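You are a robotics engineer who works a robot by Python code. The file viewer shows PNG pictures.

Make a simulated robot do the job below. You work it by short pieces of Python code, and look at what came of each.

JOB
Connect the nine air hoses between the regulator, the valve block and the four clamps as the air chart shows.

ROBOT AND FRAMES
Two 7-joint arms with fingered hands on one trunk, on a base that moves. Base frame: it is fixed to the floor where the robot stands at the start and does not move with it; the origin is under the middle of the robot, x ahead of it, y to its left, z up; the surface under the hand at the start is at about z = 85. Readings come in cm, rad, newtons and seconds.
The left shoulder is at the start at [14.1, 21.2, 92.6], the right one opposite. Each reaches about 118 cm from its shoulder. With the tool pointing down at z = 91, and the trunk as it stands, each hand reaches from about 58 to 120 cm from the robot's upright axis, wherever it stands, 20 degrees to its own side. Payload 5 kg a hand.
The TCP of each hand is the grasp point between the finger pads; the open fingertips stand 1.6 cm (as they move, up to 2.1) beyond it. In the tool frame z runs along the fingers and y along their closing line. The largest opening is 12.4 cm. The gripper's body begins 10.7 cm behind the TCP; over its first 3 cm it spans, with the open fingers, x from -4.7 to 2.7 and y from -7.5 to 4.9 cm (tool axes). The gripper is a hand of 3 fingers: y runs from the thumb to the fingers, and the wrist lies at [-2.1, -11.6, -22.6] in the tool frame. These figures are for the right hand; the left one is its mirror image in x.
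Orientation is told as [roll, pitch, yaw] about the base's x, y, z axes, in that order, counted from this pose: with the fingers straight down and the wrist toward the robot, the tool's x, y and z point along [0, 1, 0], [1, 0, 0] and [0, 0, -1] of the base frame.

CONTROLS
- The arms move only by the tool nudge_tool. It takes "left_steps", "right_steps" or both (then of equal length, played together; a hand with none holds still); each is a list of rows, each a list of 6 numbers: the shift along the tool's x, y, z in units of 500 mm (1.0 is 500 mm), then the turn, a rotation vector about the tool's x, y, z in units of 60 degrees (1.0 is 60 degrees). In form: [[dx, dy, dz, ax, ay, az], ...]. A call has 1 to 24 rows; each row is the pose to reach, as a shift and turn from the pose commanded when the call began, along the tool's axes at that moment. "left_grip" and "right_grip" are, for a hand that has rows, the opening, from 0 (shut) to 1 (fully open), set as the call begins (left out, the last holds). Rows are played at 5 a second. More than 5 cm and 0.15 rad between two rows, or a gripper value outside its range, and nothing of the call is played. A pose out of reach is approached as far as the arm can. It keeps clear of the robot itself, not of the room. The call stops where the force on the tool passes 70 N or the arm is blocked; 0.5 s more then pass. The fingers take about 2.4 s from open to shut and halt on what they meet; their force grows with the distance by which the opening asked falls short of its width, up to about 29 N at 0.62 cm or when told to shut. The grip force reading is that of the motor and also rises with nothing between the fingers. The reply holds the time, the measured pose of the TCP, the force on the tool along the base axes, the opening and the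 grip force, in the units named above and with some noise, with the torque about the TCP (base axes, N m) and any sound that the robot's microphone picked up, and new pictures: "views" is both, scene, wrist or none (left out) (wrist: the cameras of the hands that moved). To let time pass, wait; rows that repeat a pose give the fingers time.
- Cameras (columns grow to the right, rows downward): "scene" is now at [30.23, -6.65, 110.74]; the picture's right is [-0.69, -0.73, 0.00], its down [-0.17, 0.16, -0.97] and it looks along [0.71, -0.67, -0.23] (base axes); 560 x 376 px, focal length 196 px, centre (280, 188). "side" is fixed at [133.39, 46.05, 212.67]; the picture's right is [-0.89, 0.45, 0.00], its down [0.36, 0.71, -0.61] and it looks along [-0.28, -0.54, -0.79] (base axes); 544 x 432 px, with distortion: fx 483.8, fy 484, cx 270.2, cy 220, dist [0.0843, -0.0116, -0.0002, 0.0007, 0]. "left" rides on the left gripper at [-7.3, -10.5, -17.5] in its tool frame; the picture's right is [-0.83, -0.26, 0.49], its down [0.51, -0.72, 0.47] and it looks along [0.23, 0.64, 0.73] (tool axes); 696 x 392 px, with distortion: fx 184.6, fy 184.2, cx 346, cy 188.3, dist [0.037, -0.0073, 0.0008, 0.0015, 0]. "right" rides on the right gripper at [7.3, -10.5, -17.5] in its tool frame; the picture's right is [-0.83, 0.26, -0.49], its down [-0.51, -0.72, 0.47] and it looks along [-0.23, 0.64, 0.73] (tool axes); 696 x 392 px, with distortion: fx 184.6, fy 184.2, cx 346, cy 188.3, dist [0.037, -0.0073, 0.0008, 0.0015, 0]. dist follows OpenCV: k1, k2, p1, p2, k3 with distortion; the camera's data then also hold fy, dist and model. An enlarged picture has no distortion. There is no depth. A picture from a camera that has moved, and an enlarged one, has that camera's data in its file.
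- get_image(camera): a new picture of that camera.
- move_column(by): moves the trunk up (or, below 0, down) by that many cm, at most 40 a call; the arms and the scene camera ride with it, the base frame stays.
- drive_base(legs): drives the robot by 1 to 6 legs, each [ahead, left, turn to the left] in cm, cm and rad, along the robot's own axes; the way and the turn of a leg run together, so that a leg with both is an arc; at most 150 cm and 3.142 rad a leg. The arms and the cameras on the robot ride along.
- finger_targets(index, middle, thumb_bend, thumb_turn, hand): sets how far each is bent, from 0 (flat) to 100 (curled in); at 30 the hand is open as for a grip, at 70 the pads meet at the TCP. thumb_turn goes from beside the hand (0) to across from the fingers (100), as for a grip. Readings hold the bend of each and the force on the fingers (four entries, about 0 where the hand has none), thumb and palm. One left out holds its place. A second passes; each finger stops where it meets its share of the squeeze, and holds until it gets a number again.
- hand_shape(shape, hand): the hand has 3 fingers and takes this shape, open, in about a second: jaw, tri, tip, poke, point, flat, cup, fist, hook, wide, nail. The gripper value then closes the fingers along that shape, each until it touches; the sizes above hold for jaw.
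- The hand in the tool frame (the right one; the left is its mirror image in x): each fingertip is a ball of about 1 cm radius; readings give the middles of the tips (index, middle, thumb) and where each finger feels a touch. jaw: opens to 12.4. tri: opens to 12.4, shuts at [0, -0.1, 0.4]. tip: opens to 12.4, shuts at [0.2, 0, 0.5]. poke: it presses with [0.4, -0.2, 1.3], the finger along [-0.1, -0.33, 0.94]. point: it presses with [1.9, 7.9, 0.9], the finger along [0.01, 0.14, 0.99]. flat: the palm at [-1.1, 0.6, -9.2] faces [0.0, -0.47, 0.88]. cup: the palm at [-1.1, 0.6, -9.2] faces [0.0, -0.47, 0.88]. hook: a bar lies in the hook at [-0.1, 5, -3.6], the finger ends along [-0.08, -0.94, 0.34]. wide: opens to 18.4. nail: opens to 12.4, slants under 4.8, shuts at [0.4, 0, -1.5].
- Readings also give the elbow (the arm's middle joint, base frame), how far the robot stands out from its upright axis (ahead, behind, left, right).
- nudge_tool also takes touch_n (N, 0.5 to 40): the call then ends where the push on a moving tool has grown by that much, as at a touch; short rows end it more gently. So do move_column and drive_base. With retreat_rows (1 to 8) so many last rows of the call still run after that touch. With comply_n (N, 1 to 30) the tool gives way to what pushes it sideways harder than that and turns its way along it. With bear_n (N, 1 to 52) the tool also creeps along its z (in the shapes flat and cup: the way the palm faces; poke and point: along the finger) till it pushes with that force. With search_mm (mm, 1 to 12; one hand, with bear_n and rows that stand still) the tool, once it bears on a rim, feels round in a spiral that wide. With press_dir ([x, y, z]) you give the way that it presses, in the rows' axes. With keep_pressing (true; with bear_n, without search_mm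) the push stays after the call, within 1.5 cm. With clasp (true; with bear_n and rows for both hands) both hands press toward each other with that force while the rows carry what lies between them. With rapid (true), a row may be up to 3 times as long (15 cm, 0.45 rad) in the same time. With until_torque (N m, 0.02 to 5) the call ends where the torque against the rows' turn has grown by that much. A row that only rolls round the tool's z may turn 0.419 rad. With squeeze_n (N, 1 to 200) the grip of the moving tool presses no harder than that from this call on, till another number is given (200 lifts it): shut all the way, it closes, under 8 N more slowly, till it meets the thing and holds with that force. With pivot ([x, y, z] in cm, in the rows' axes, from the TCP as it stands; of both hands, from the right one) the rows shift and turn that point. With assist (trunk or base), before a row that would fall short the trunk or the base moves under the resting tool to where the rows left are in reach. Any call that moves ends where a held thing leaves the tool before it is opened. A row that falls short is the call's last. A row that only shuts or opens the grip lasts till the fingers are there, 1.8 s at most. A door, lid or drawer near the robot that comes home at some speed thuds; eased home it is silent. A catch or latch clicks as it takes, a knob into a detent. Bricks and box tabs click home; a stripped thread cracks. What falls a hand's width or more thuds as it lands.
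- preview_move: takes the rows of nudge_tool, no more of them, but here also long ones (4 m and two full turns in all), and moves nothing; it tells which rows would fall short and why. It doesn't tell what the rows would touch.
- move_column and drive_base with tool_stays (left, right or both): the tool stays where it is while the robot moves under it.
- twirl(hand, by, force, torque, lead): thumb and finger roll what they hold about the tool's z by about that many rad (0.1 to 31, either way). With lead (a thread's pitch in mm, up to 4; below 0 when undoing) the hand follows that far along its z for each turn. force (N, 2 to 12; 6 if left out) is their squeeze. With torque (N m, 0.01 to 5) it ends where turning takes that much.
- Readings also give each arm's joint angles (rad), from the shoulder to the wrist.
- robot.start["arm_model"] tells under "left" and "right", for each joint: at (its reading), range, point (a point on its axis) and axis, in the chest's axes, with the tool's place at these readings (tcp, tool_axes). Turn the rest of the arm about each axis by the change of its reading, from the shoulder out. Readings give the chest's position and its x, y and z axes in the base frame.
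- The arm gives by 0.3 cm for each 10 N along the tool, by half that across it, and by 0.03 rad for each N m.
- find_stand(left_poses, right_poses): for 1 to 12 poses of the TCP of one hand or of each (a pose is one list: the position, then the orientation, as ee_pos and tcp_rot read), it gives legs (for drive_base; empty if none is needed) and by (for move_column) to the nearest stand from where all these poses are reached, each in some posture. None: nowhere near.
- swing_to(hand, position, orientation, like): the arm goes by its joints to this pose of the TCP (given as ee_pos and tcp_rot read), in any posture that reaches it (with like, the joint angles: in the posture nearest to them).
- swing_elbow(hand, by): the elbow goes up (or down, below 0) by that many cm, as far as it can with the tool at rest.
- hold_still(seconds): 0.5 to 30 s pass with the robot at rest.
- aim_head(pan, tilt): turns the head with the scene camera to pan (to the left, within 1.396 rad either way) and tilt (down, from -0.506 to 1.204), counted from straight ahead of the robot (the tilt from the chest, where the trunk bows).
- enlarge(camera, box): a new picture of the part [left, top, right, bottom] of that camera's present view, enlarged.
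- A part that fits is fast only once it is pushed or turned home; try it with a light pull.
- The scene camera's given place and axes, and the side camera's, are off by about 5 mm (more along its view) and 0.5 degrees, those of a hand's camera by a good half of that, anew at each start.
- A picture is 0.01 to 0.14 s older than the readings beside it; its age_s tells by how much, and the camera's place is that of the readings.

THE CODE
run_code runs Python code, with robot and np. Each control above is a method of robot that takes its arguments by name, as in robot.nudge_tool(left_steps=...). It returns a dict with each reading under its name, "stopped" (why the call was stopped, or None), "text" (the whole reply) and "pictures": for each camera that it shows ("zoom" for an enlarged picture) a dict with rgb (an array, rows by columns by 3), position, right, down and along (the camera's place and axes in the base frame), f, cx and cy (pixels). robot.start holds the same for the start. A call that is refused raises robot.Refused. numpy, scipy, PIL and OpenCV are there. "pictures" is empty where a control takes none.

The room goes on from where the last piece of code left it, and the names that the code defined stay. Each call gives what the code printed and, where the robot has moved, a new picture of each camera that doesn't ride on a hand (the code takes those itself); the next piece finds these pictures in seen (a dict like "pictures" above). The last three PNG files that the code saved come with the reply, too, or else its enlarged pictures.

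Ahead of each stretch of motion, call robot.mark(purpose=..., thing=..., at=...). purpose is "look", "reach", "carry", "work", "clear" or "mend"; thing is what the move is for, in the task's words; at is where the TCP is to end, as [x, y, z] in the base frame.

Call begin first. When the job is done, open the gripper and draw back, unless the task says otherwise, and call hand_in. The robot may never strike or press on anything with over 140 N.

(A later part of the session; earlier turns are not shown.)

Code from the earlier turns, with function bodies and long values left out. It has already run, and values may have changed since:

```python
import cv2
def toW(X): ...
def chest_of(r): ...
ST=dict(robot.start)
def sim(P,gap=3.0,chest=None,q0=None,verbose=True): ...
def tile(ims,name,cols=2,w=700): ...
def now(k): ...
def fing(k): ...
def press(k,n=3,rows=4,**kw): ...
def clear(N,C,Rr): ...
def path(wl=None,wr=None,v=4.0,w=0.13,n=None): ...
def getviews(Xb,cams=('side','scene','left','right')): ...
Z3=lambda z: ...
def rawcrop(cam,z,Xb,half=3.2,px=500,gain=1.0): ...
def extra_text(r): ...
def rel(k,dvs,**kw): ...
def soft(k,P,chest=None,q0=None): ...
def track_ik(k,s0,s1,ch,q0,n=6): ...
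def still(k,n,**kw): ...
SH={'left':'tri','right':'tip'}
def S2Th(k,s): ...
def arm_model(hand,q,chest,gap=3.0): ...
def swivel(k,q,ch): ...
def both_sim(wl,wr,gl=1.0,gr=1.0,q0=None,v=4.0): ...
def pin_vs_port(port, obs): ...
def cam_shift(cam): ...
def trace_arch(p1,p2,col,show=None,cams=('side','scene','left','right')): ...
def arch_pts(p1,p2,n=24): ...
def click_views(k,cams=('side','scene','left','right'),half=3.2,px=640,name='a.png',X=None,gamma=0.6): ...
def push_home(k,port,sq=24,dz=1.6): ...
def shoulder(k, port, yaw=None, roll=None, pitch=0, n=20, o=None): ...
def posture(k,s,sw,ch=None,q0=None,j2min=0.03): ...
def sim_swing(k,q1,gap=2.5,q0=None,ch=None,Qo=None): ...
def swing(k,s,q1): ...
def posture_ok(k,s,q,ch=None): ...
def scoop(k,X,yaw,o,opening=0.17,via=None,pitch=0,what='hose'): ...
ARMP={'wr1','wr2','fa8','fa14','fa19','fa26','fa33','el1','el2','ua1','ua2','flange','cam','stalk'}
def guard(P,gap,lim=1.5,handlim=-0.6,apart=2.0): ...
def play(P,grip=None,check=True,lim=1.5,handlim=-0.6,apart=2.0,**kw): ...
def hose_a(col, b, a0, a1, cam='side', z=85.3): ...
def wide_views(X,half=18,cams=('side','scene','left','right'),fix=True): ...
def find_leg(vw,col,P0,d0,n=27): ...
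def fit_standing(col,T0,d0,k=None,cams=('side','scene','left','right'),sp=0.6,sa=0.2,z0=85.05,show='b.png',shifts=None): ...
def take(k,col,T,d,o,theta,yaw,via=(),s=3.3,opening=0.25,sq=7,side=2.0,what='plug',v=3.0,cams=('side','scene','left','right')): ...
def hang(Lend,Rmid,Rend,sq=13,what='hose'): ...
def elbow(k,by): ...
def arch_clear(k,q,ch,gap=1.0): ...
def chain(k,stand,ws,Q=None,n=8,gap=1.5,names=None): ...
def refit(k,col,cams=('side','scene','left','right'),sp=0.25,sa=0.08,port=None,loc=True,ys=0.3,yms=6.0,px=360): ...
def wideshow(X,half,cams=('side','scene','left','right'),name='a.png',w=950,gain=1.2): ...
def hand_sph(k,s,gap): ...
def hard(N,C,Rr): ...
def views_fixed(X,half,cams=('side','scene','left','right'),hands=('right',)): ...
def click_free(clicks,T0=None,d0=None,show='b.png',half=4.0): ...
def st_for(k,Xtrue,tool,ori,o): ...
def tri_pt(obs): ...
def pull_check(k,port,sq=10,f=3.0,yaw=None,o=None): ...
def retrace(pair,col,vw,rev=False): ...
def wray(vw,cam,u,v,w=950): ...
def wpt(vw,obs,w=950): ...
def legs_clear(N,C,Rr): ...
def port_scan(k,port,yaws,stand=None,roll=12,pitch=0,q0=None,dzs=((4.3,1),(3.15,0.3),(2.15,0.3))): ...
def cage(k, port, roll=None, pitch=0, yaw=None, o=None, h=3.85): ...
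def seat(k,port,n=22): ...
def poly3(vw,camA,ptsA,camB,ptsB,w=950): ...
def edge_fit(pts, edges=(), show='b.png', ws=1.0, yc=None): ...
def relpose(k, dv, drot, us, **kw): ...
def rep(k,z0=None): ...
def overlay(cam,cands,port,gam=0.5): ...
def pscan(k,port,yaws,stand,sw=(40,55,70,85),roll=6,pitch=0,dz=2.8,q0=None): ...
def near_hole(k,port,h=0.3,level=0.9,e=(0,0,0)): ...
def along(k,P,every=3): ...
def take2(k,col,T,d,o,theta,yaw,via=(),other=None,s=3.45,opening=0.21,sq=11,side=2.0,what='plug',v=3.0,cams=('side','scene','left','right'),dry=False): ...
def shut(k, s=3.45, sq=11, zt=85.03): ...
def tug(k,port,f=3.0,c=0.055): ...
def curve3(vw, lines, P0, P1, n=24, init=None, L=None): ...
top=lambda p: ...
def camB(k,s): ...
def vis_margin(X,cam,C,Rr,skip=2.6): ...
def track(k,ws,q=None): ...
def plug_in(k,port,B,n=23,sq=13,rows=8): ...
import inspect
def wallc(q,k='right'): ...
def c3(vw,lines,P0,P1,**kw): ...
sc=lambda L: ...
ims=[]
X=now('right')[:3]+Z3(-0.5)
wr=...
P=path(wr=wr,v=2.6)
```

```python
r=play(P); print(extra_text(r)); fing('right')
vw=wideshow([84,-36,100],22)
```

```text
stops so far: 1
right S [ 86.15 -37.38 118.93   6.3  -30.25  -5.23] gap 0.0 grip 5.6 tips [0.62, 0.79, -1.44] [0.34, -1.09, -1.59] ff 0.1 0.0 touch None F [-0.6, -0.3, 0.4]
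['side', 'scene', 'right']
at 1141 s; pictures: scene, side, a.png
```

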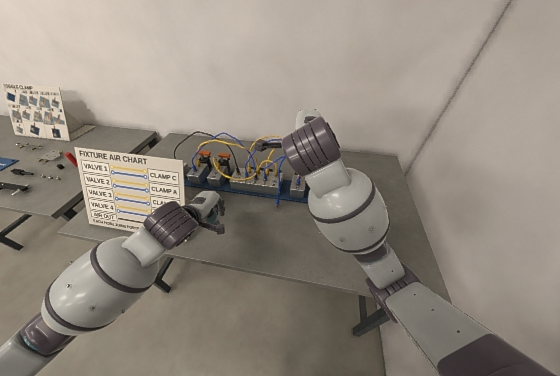

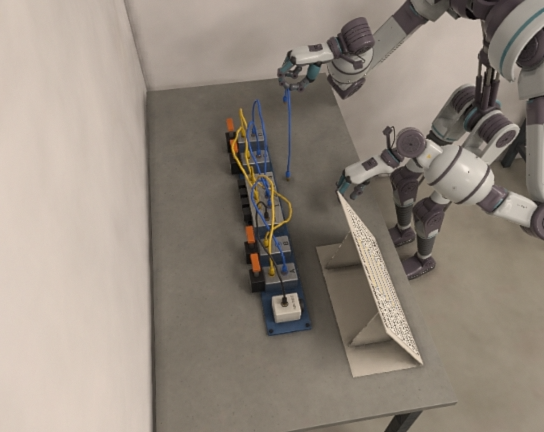

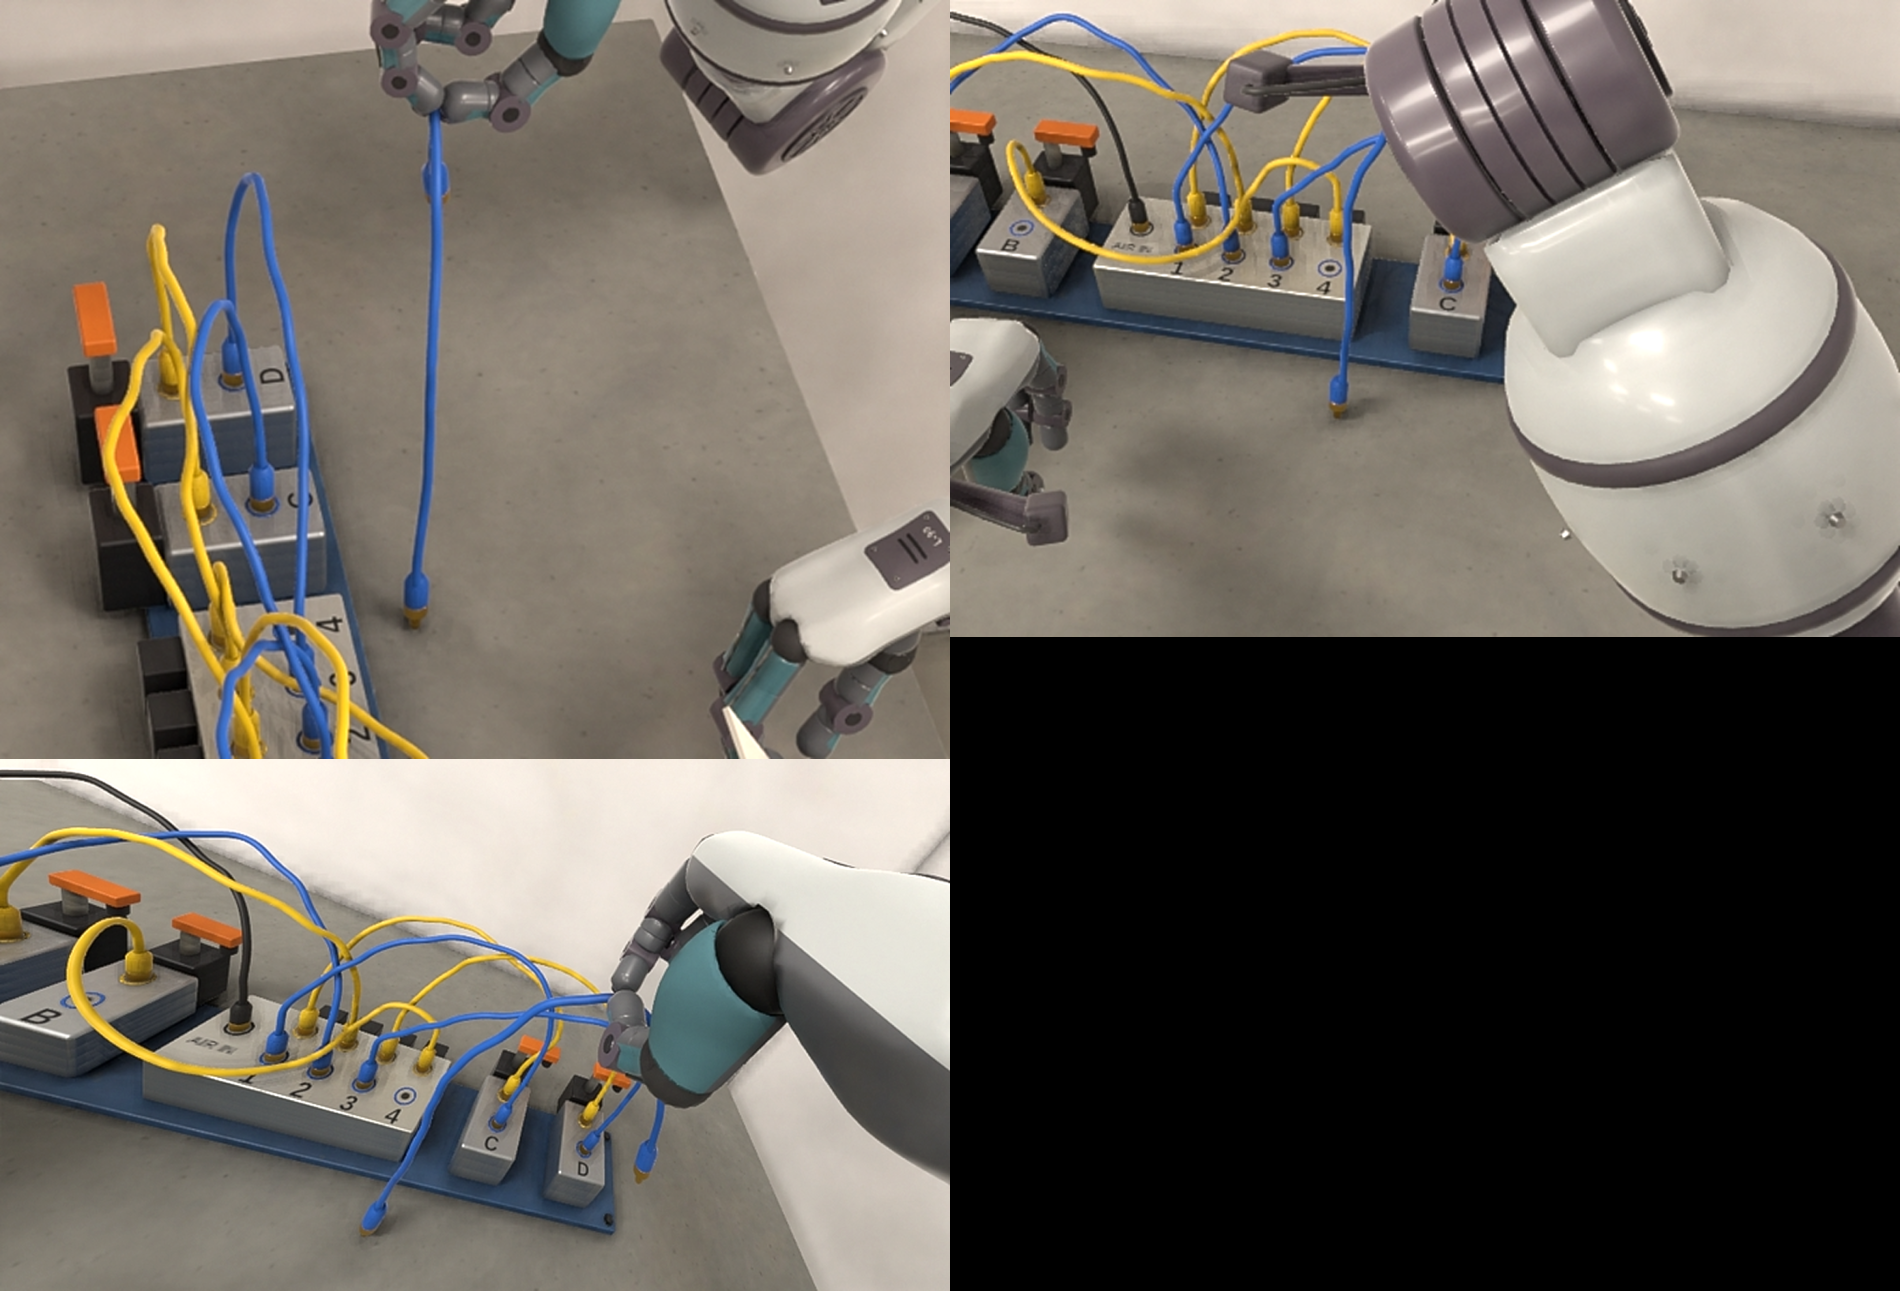

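```python
T0=wpt(vw,[('side',413,627),('scene',1338-950,417),('right',364,1236-759)])
U0=wpt(vw,[('side',417,573),('scene',1340-950,375),('right',382,1205-759)])
Rt=wpt(vw,[('side',437,205),('right',640,1182-759)])
T,d,_=fit_standing('b',T0,U0-T0,k='left',sp=0.15,sa=0.05)
print('drop',now('right')[2]-Rt[2])
```

```text
point [ 87.44 -29.67  84.82] miss [1.53, 1.28, 0.39]
point [ 87.58 -29.8   89.69] miss [1.18, 1.06, 0.21]
point [ 84.66 -45.78 105.24] miss [0.35, 0.35]
left ports ['4b'] shift [-0.03  0.06 -0.08] | vs cmd [-0.19  0.02 -0.26]
right ports [] shift [0. 0. 0.] | vs cmd [0.24 0.27 0.14]
scene ports ['Bb', '4b'] shift [-0.01  0.07 -0.  ]
tip [ 87.18 -29.83  84.95] dir [ 0.03 -0.02  1.  ] elev 87.9 az -38.4 | side 0.25/0.82 scene -0.02/0.75 left 0.48/0.82 right 0.04/0.69
drop 13.694021272726957
at 1148 s; pictures: b.png
```

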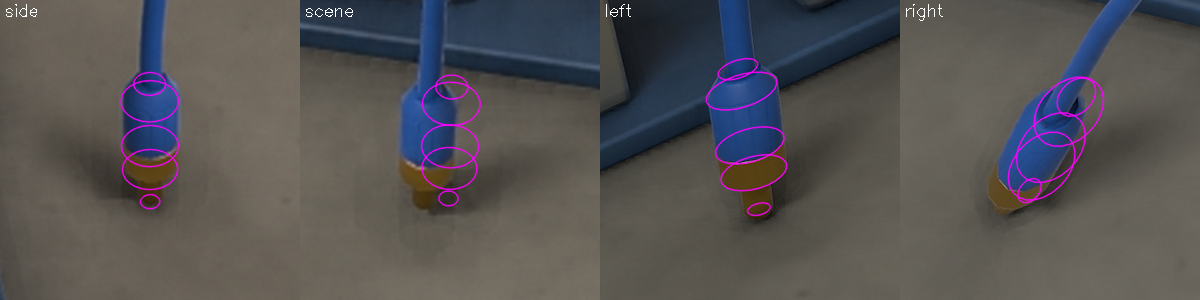

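```python
ims=[]
X=np.array([87.3,-29.7,87])
for i in range(3):
    for cam,z in getviews(X,('side','scene','left','right')):
        im=np.ascontiguousarray((255*(rawcrop(cam,z,X,half=4,px=400)/255.)**0.7).astype(np.uint8)); cv2.line(im,(200,0),(200,400),(0,255,0),1); cv2.line(im,(0,300),(400,300),(0,255,0),1); ims.append(im)
tile(ims,'a.png',cols=4,w=400)
```

```text
at 1149 s; pictures: a.png
```

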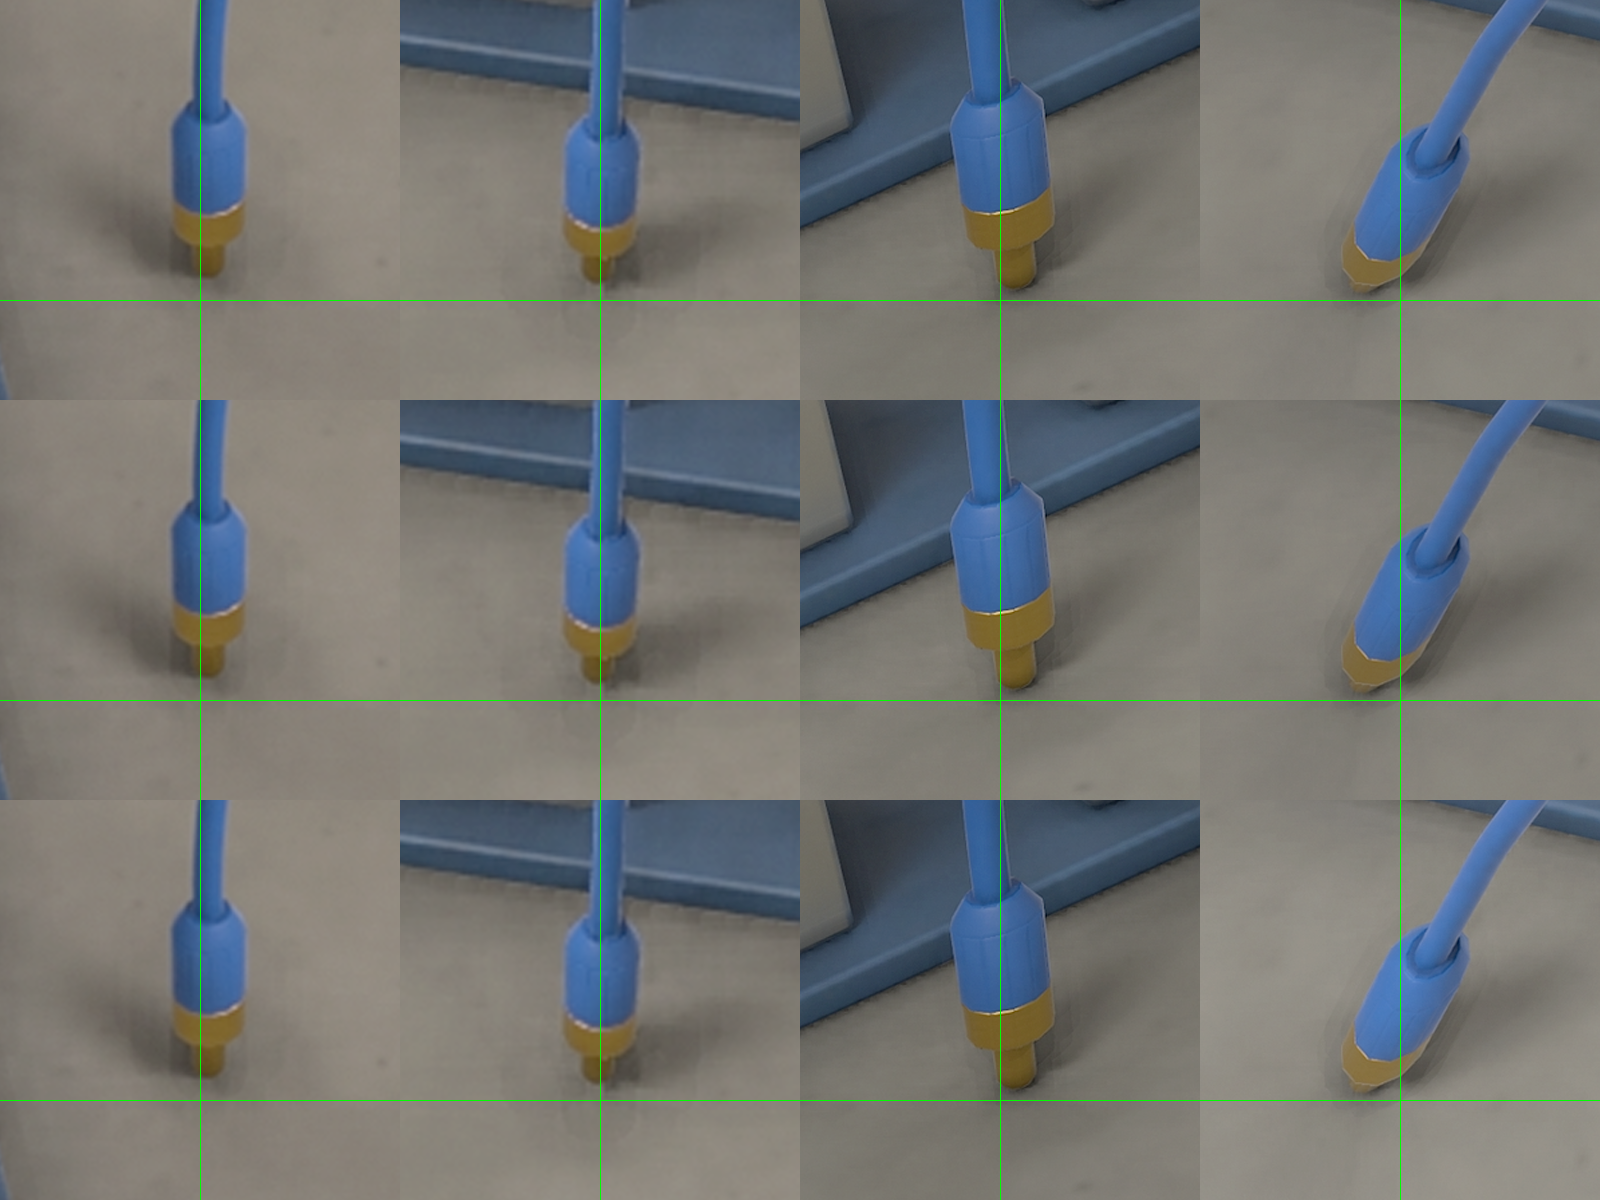

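```python
T,d,_=fit_standing('b',[87.2,-29.75,85.1],[0.02,-0.02,1],k='left',sp=0.2,sa=0.05,z0=None)
vw=wideshow([85,-40,105],22)
```

```text
left ports ['4b'] shift [-0.03  0.06 -0.08] | vs cmd [-0.19  0.02 -0.26]
right ports [] shift [0. 0. 0.] | vs cmd [0.23 0.27 0.14]
scene ports ['Bb', '4b'] shift [-0.01  0.07 -0.  ]
tip [ 87.05 -29.63  85.  ] dir [ 0.04 -0.04  1.  ] elev 86.9 az -45.3 | side 0.31/0.82 scene 0.23/0.72 left 0.49/0.82 right 0.12/0.69
['side', 'scene', 'right']
at 1149 s; pictures: b.png, a.png
```

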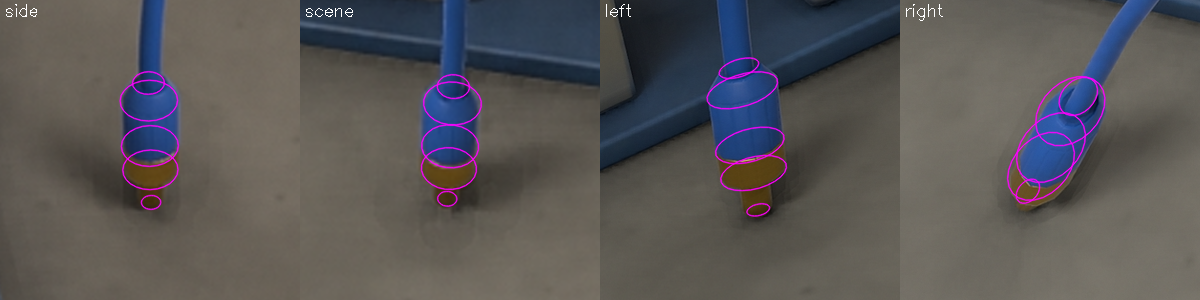

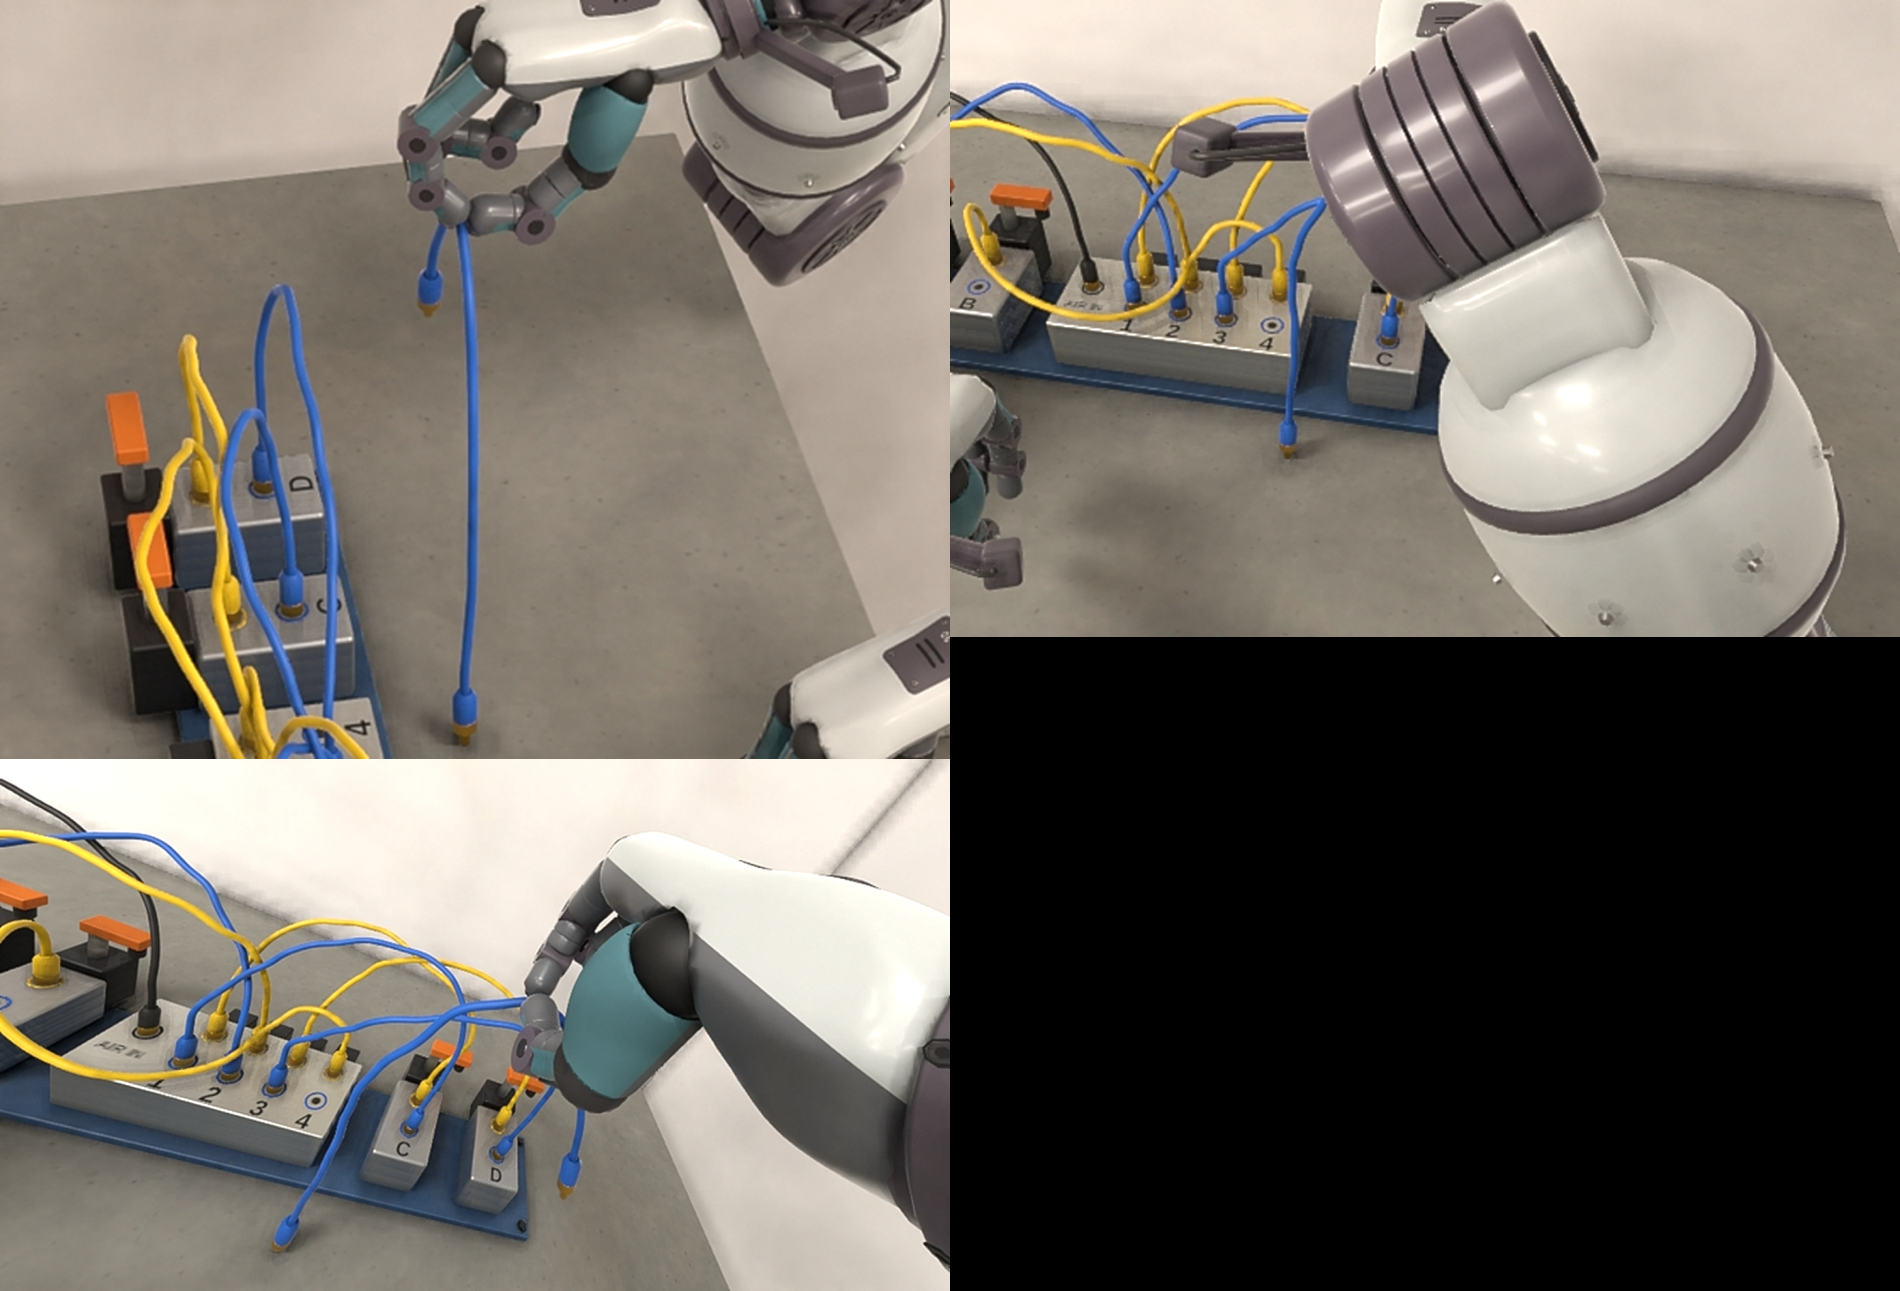

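```python
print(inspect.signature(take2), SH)
out=take2('left','b',T,d,np.array([-0.15,-0.25,-0.1]),76,14,via=[(80,-17,94,-6,-6,14)],s=3.55,what='left plug of the last blue hose'); print(out)
```

```text
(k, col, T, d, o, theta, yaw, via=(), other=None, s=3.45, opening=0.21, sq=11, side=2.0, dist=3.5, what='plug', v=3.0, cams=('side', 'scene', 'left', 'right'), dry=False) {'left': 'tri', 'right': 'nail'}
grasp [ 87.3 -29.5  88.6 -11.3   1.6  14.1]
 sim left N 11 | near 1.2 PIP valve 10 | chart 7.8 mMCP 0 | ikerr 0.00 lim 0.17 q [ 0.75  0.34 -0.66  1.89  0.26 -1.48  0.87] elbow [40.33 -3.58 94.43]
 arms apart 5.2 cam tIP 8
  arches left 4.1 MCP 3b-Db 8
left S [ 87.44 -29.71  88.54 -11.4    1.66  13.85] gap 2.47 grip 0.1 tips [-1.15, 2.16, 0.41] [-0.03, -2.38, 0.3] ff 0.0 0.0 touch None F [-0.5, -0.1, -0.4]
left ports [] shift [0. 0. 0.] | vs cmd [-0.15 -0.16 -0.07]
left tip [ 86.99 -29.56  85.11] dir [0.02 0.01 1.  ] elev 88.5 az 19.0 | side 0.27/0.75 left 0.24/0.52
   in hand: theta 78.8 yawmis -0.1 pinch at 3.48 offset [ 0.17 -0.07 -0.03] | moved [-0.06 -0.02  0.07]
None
at 1152 s; pictures: scene, side, a.png
```

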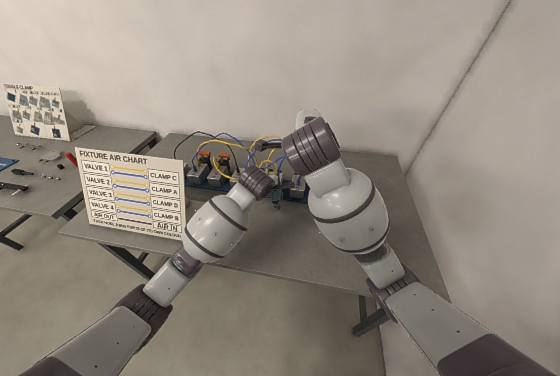

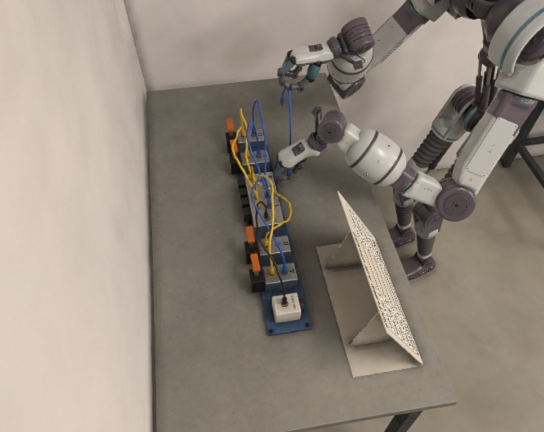

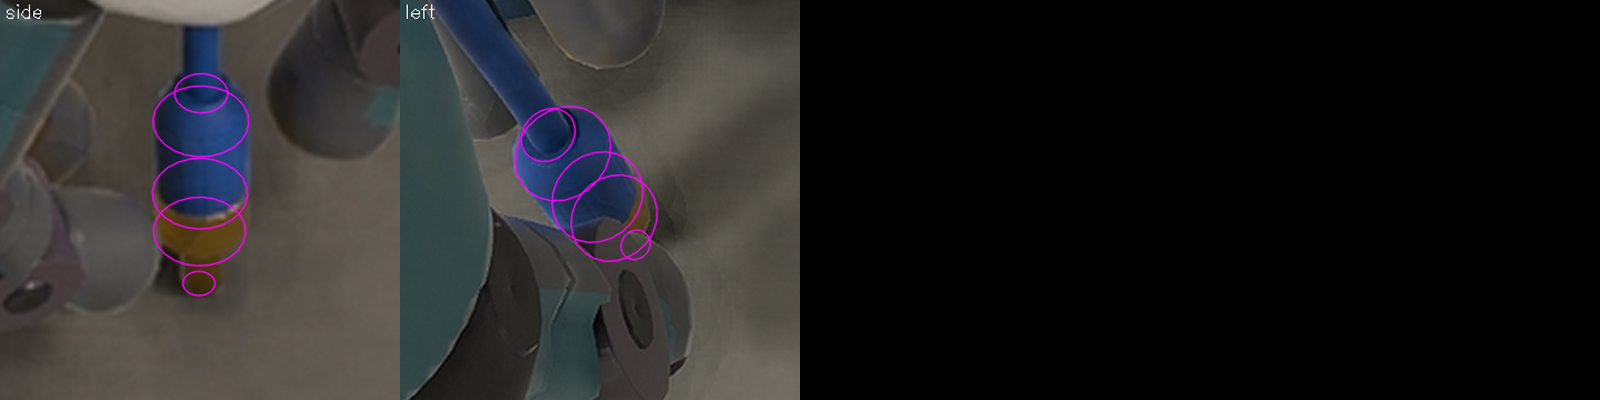

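```python
Rt=wpt(vw,[('side',425,317),('right',565,1197-759)]); drop=now('right')[2]-Rt[2]; print('drop',drop,Rt-now('right')[:3])
ok=shut('left',s=3.42,sq=11); print(ok)
wl=[[86.8,-28,96,-11,-1,14],[87.5,-22.8,105,-6,-5,13],[89,-20.7,113,-1,-11,11],[90.3,-23.2,121.8,3,-17,8]]
wr=[[86.3,-42.3,121.5,5,-31,-7],[86.3,-45.5,117,3,-27,-8],[86.5,-43,109.5,2,-21,-9],[86.5,-34.8,85+drop-0.4,2,-15,-10]]
P,Q=both_sim(wl,wr,v=3.0)
P2,Q2=both_sim([[89.3,-27.5,122.2,3,-18,8]]*1,[[87,-54,99,0,-12.5,-17]],q0=Q) if False else (None,None)
ch=chest_of(ST); q=Q['right']; s=np.array(wr[-1])
SH['right']='tri'
for s2 in ([87,-54,99,0,-12.5,-17],[85.2,-53,95,0,-16,-14],[84.1,-44.4,88.5,3,-20,-11],[84.1,-44.4,88.5,3,-20,-30]):
    q,e=track_ik('right',s,np.array(s2,float),ch,q); s=np.array(s2,float); N_,C_,R_=arm_model('right',q,ch,2.5); a_=np.array([n in ARMP for n in N_])
    print(s2,round(swivel('right',q,ch)),clear(['-']*5+[n for n in N_ if n in ARMP],np.r_[np.zeros((5,3))+[50,-40,200.],C_[a_]],np.r_[np.zeros(5),R_[a_]])[0],np.round(q,2))
SH['right']='nail'
```

```text
point [ 86.19 -48.91 102.57] miss [0.08, 0.08]
drop 16.35735110765151 [  0.05 -11.51 -16.36]
off (tool) [ 0.2  -0.07  0.1 ]
  > stops so far: 1
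left S [ 87.42 -29.7   88.51 -11.4    1.66  13.85] gap 0.63 grip 11.3 tips [-1.26, 1.03, 0.48] [0.01, -1.54, 0.36] ff 4.5 7.6 touch [[-0.65, 0.58, 0.4], [0.74, 0.64, 0.9], [-0.14, -0.65, 0.42]] F [0.15, -0.03, 0.01]
   sank -88.51 F [0.15 0.02 0.01] M [-0.01 -0.   -0.02] [4.5, 3.4, 0.0, 0.1, 7.6, 0.0] [[-1.26, 1.03, 0.48], [1.24, 0.97, 0.5], [0.01, -1.54, 0.36]]
True
 sim left N 14 | near 2.2 PIP valve 0 | chart 12.1 fa19 0 | ikerr 0.00 lim 0.18 q [ 1.2   0.37 -0.62  2.08  0.3  -1.83  0.68] elbow [ 54.18   0.85 109.1 ]
 sim right N 14 | near 3.5 el2 table 0 | chart 24.9 cam 13 | ikerr 0.00 lim 0.15 q [ 0.69  0.17 -0.61  2.08 -0.35 -1.75  0.84] elbow [ 50.42 -64.99  91.78]
 arms apart 3.6 cam cam 7
  arches left 3.9 PIP 3b-Db 3
  arches right 2.8 PIP 3b-Db 10
[87, -54, 99, 0, -12.5, -17] 27 (6.6, 'fa33', 'table') [ 0.55  0.39 -0.34  2.23 -0.18 -1.78  0.78]
[85.2, -53, 95, 0, -16, -14] 29 (7.1, 'el1', 'wallR') [ 0.44  0.42 -0.38  2.25 -0.25 -1.63  0.83]
[84.1, -44.4, 88.5, 3, -20, -11] 24 (5.3, 'fa19', 'table') [ 0.38  0.34 -0.54  2.15 -0.43 -1.44  0.95]
[84.1, -44.4, 88.5, 3, -20, -30] 15 (4.5, 'fa19', 'table') [ 0.42  0.18 -0.55  2.06 -0.7  -1.66  1.08]
at 1153 s; pictures: scene, side
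```

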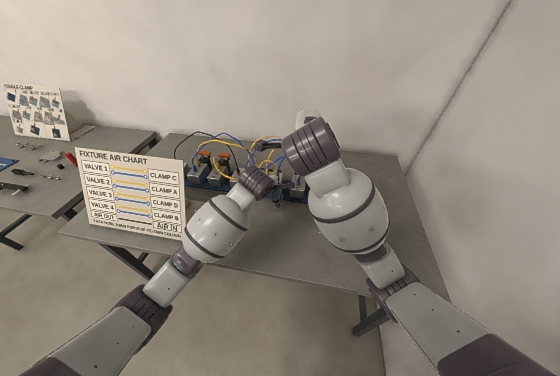

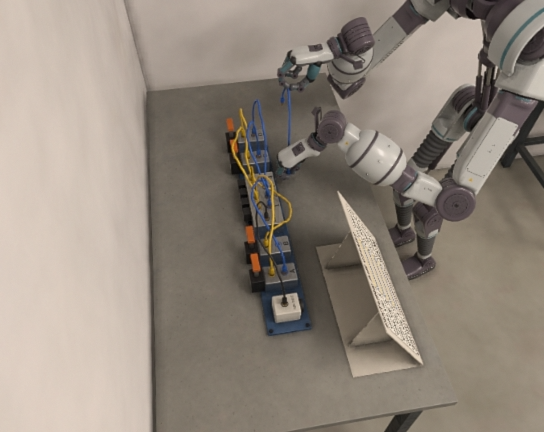

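```python
robot.mark(purpose='carry',thing='last blue hose, to stand its other plug on the table',at=S2Th('right',np.array(wr[-1]))[0].tolist())
r=play(P); print(extra_text(r)); fing('left'); fing('right')
vw=wideshow([86,-36,103],24)
```

```text
stops so far: 1
left S [ 90.17 -22.96 121.73   2.64 -16.84   7.89] gap 0.5 grip 11.3 tips [-1.23, 1.01, 0.46] [0.06, -1.43, 0.33] ff 6.3 8.4 touch [[-0.75, 0.59, 0.41], [0.62, 0.48, 0.97], [-0.1, -0.56, 0.39]] F [0.0, 0.6, -1.3]
right S [ 86.64 -34.77 101.06   1.72 -15.3  -10.1 ] gap 0.0 grip 5.2 tips [0.62, 0.79, -1.44] [0.34, -1.09, -1.59] ff 0.0 0.0 touch None F [-0.7, 0.2, 0.7]
['side', 'scene', 'left', 'right']
at 1160 s; pictures: scene, side, a.png
```

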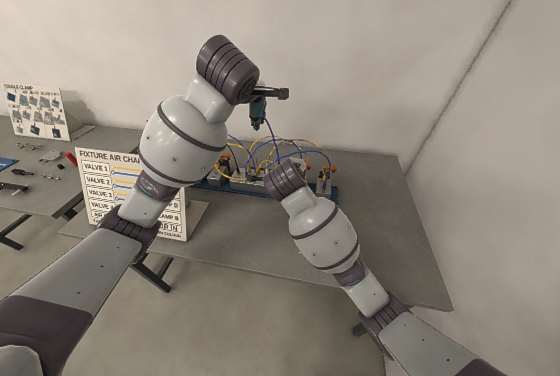

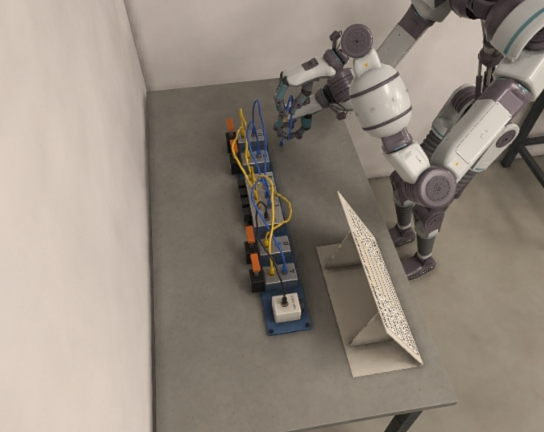

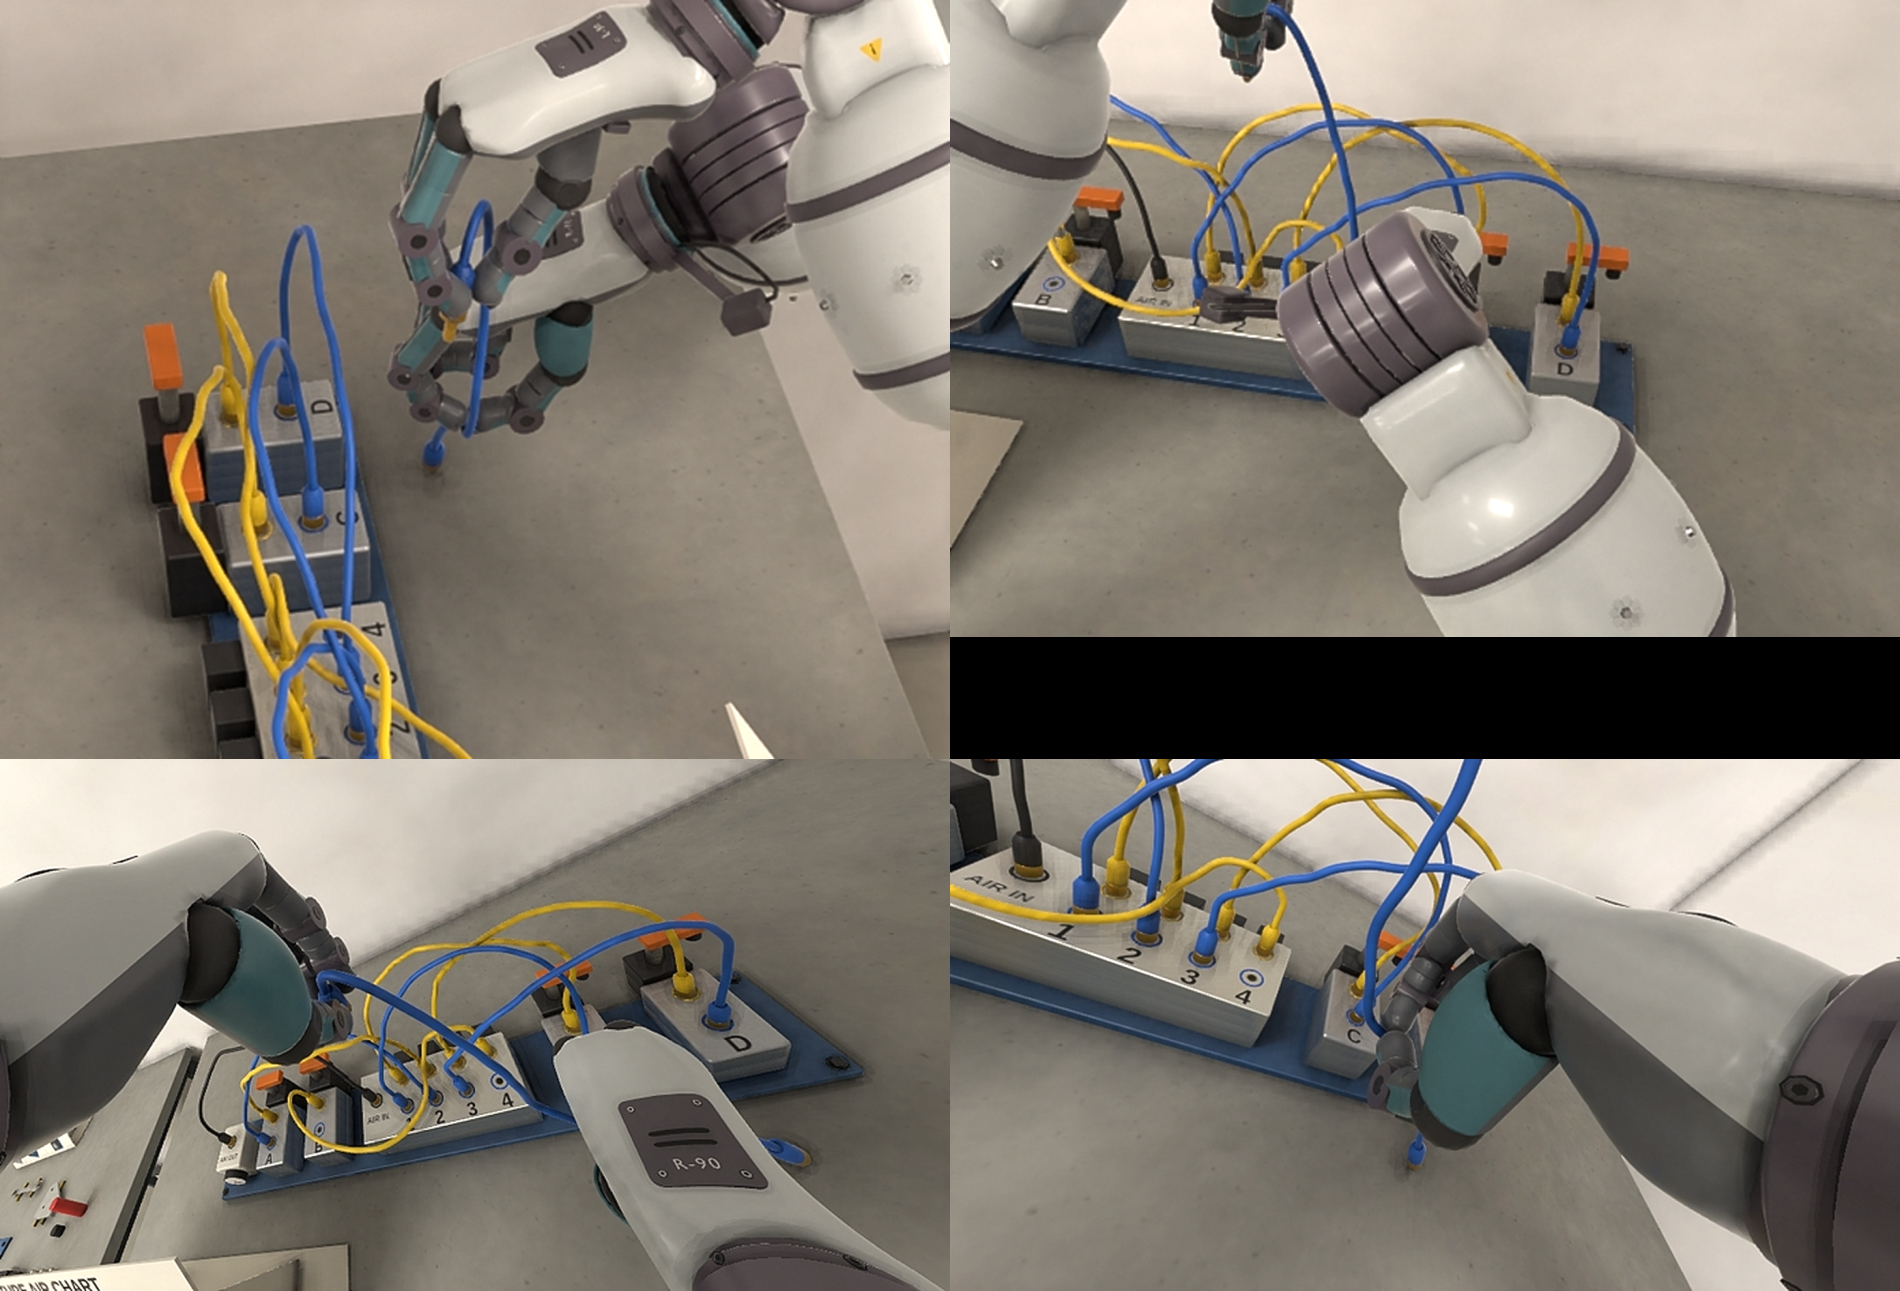

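```python
T0=wpt(vw,[('side',432,474),('right',1414-950,1175-759),('left',809,1164-759)])
wl=[[89.8,-25.3,122,3,-17.5,4],[89.3,-27.8,122.2,3,-18,-2]]
wr=[[86.8,-43,100.5,1,-14,-14],[87,-55,99,0,-12.5,-24]]
P,Q=both_sim(wl,wr,gr=3.5,v=3.0)
robot.mark(purpose='reach',thing='other plug of the last blue hose',at=toW(T0+Z3(3.5)).tolist())
r=still('right',3,right_grip=0.28,squeeze_n=200); fing('right')
P=path(wl=wl,wr=wr,v=3.0)
r=play(P); print(extra_text(r)); fing('left'); fing('right')
vw=wideshow([86,-42,100],20)
```

```text
point [ 86.22 -47.08  84.38] miss [0.21, 0.46, 0.31]
 sim left N 8 | near 12.4 el1 CHART 6 | chart 12.4 el1 6 | ikerr 0.00 lim 0.18 q [ 1.19  0.35 -0.63  2.11  0.38 -1.76  0.61] elbow [ 54.49  -0.02 108.75]
 sim right N 8 | near 3.7 el1 table 0 | chart 25.6 cam 0 | ikerr 0.00 lim 0.21 q [ 0.54  0.37 -0.34  2.19 -0.26 -1.8   0.86] elbow [ 45.77 -76.3   91.58]
 arms apart 8.6 fa19 cam 0
  arches left 14.7 tip 1b-Cb 0
  arches right 3.2 PIP 3b-Db 4
  > stops so far: 1
right S [ 86.63 -34.82 101.05   1.72 -15.3  -10.1 ] gap 3.42 grip 0.0 tips [0.4, 2.78, -1.42] [0.21, -2.75, -1.64] ff 0.0 0.1 touch None F [0.0, 0.02, 0.23]
stops so far: 1
left S [ 89.19 -27.53 121.87   2.64 -17.93  -2.02] gap 0.38 grip 8.0 tips [-1.18, 0.97, 0.51] [0.06, -1.43, 0.33] ff 5.4 6.2 touch [[-0.62, 0.62, 0.42], [0.57, 0.63, 0.74], [-0.13, -0.59, 0.31]] F [0.0, 0.4, -0.8]
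right S [ 87.09 -55.03  99.06  -0.   -12.66 -23.96] gap 3.42 grip 0.1 tips [0.4, 2.78, -1.42] [0.21, -2.75, -1.64] ff 0.1 0.0 touch None F [-0.5, 0.5, 0.0]
['side', 'scene', 'left', 'right']
at 1164 s; pictures: scene, side, a.png
```

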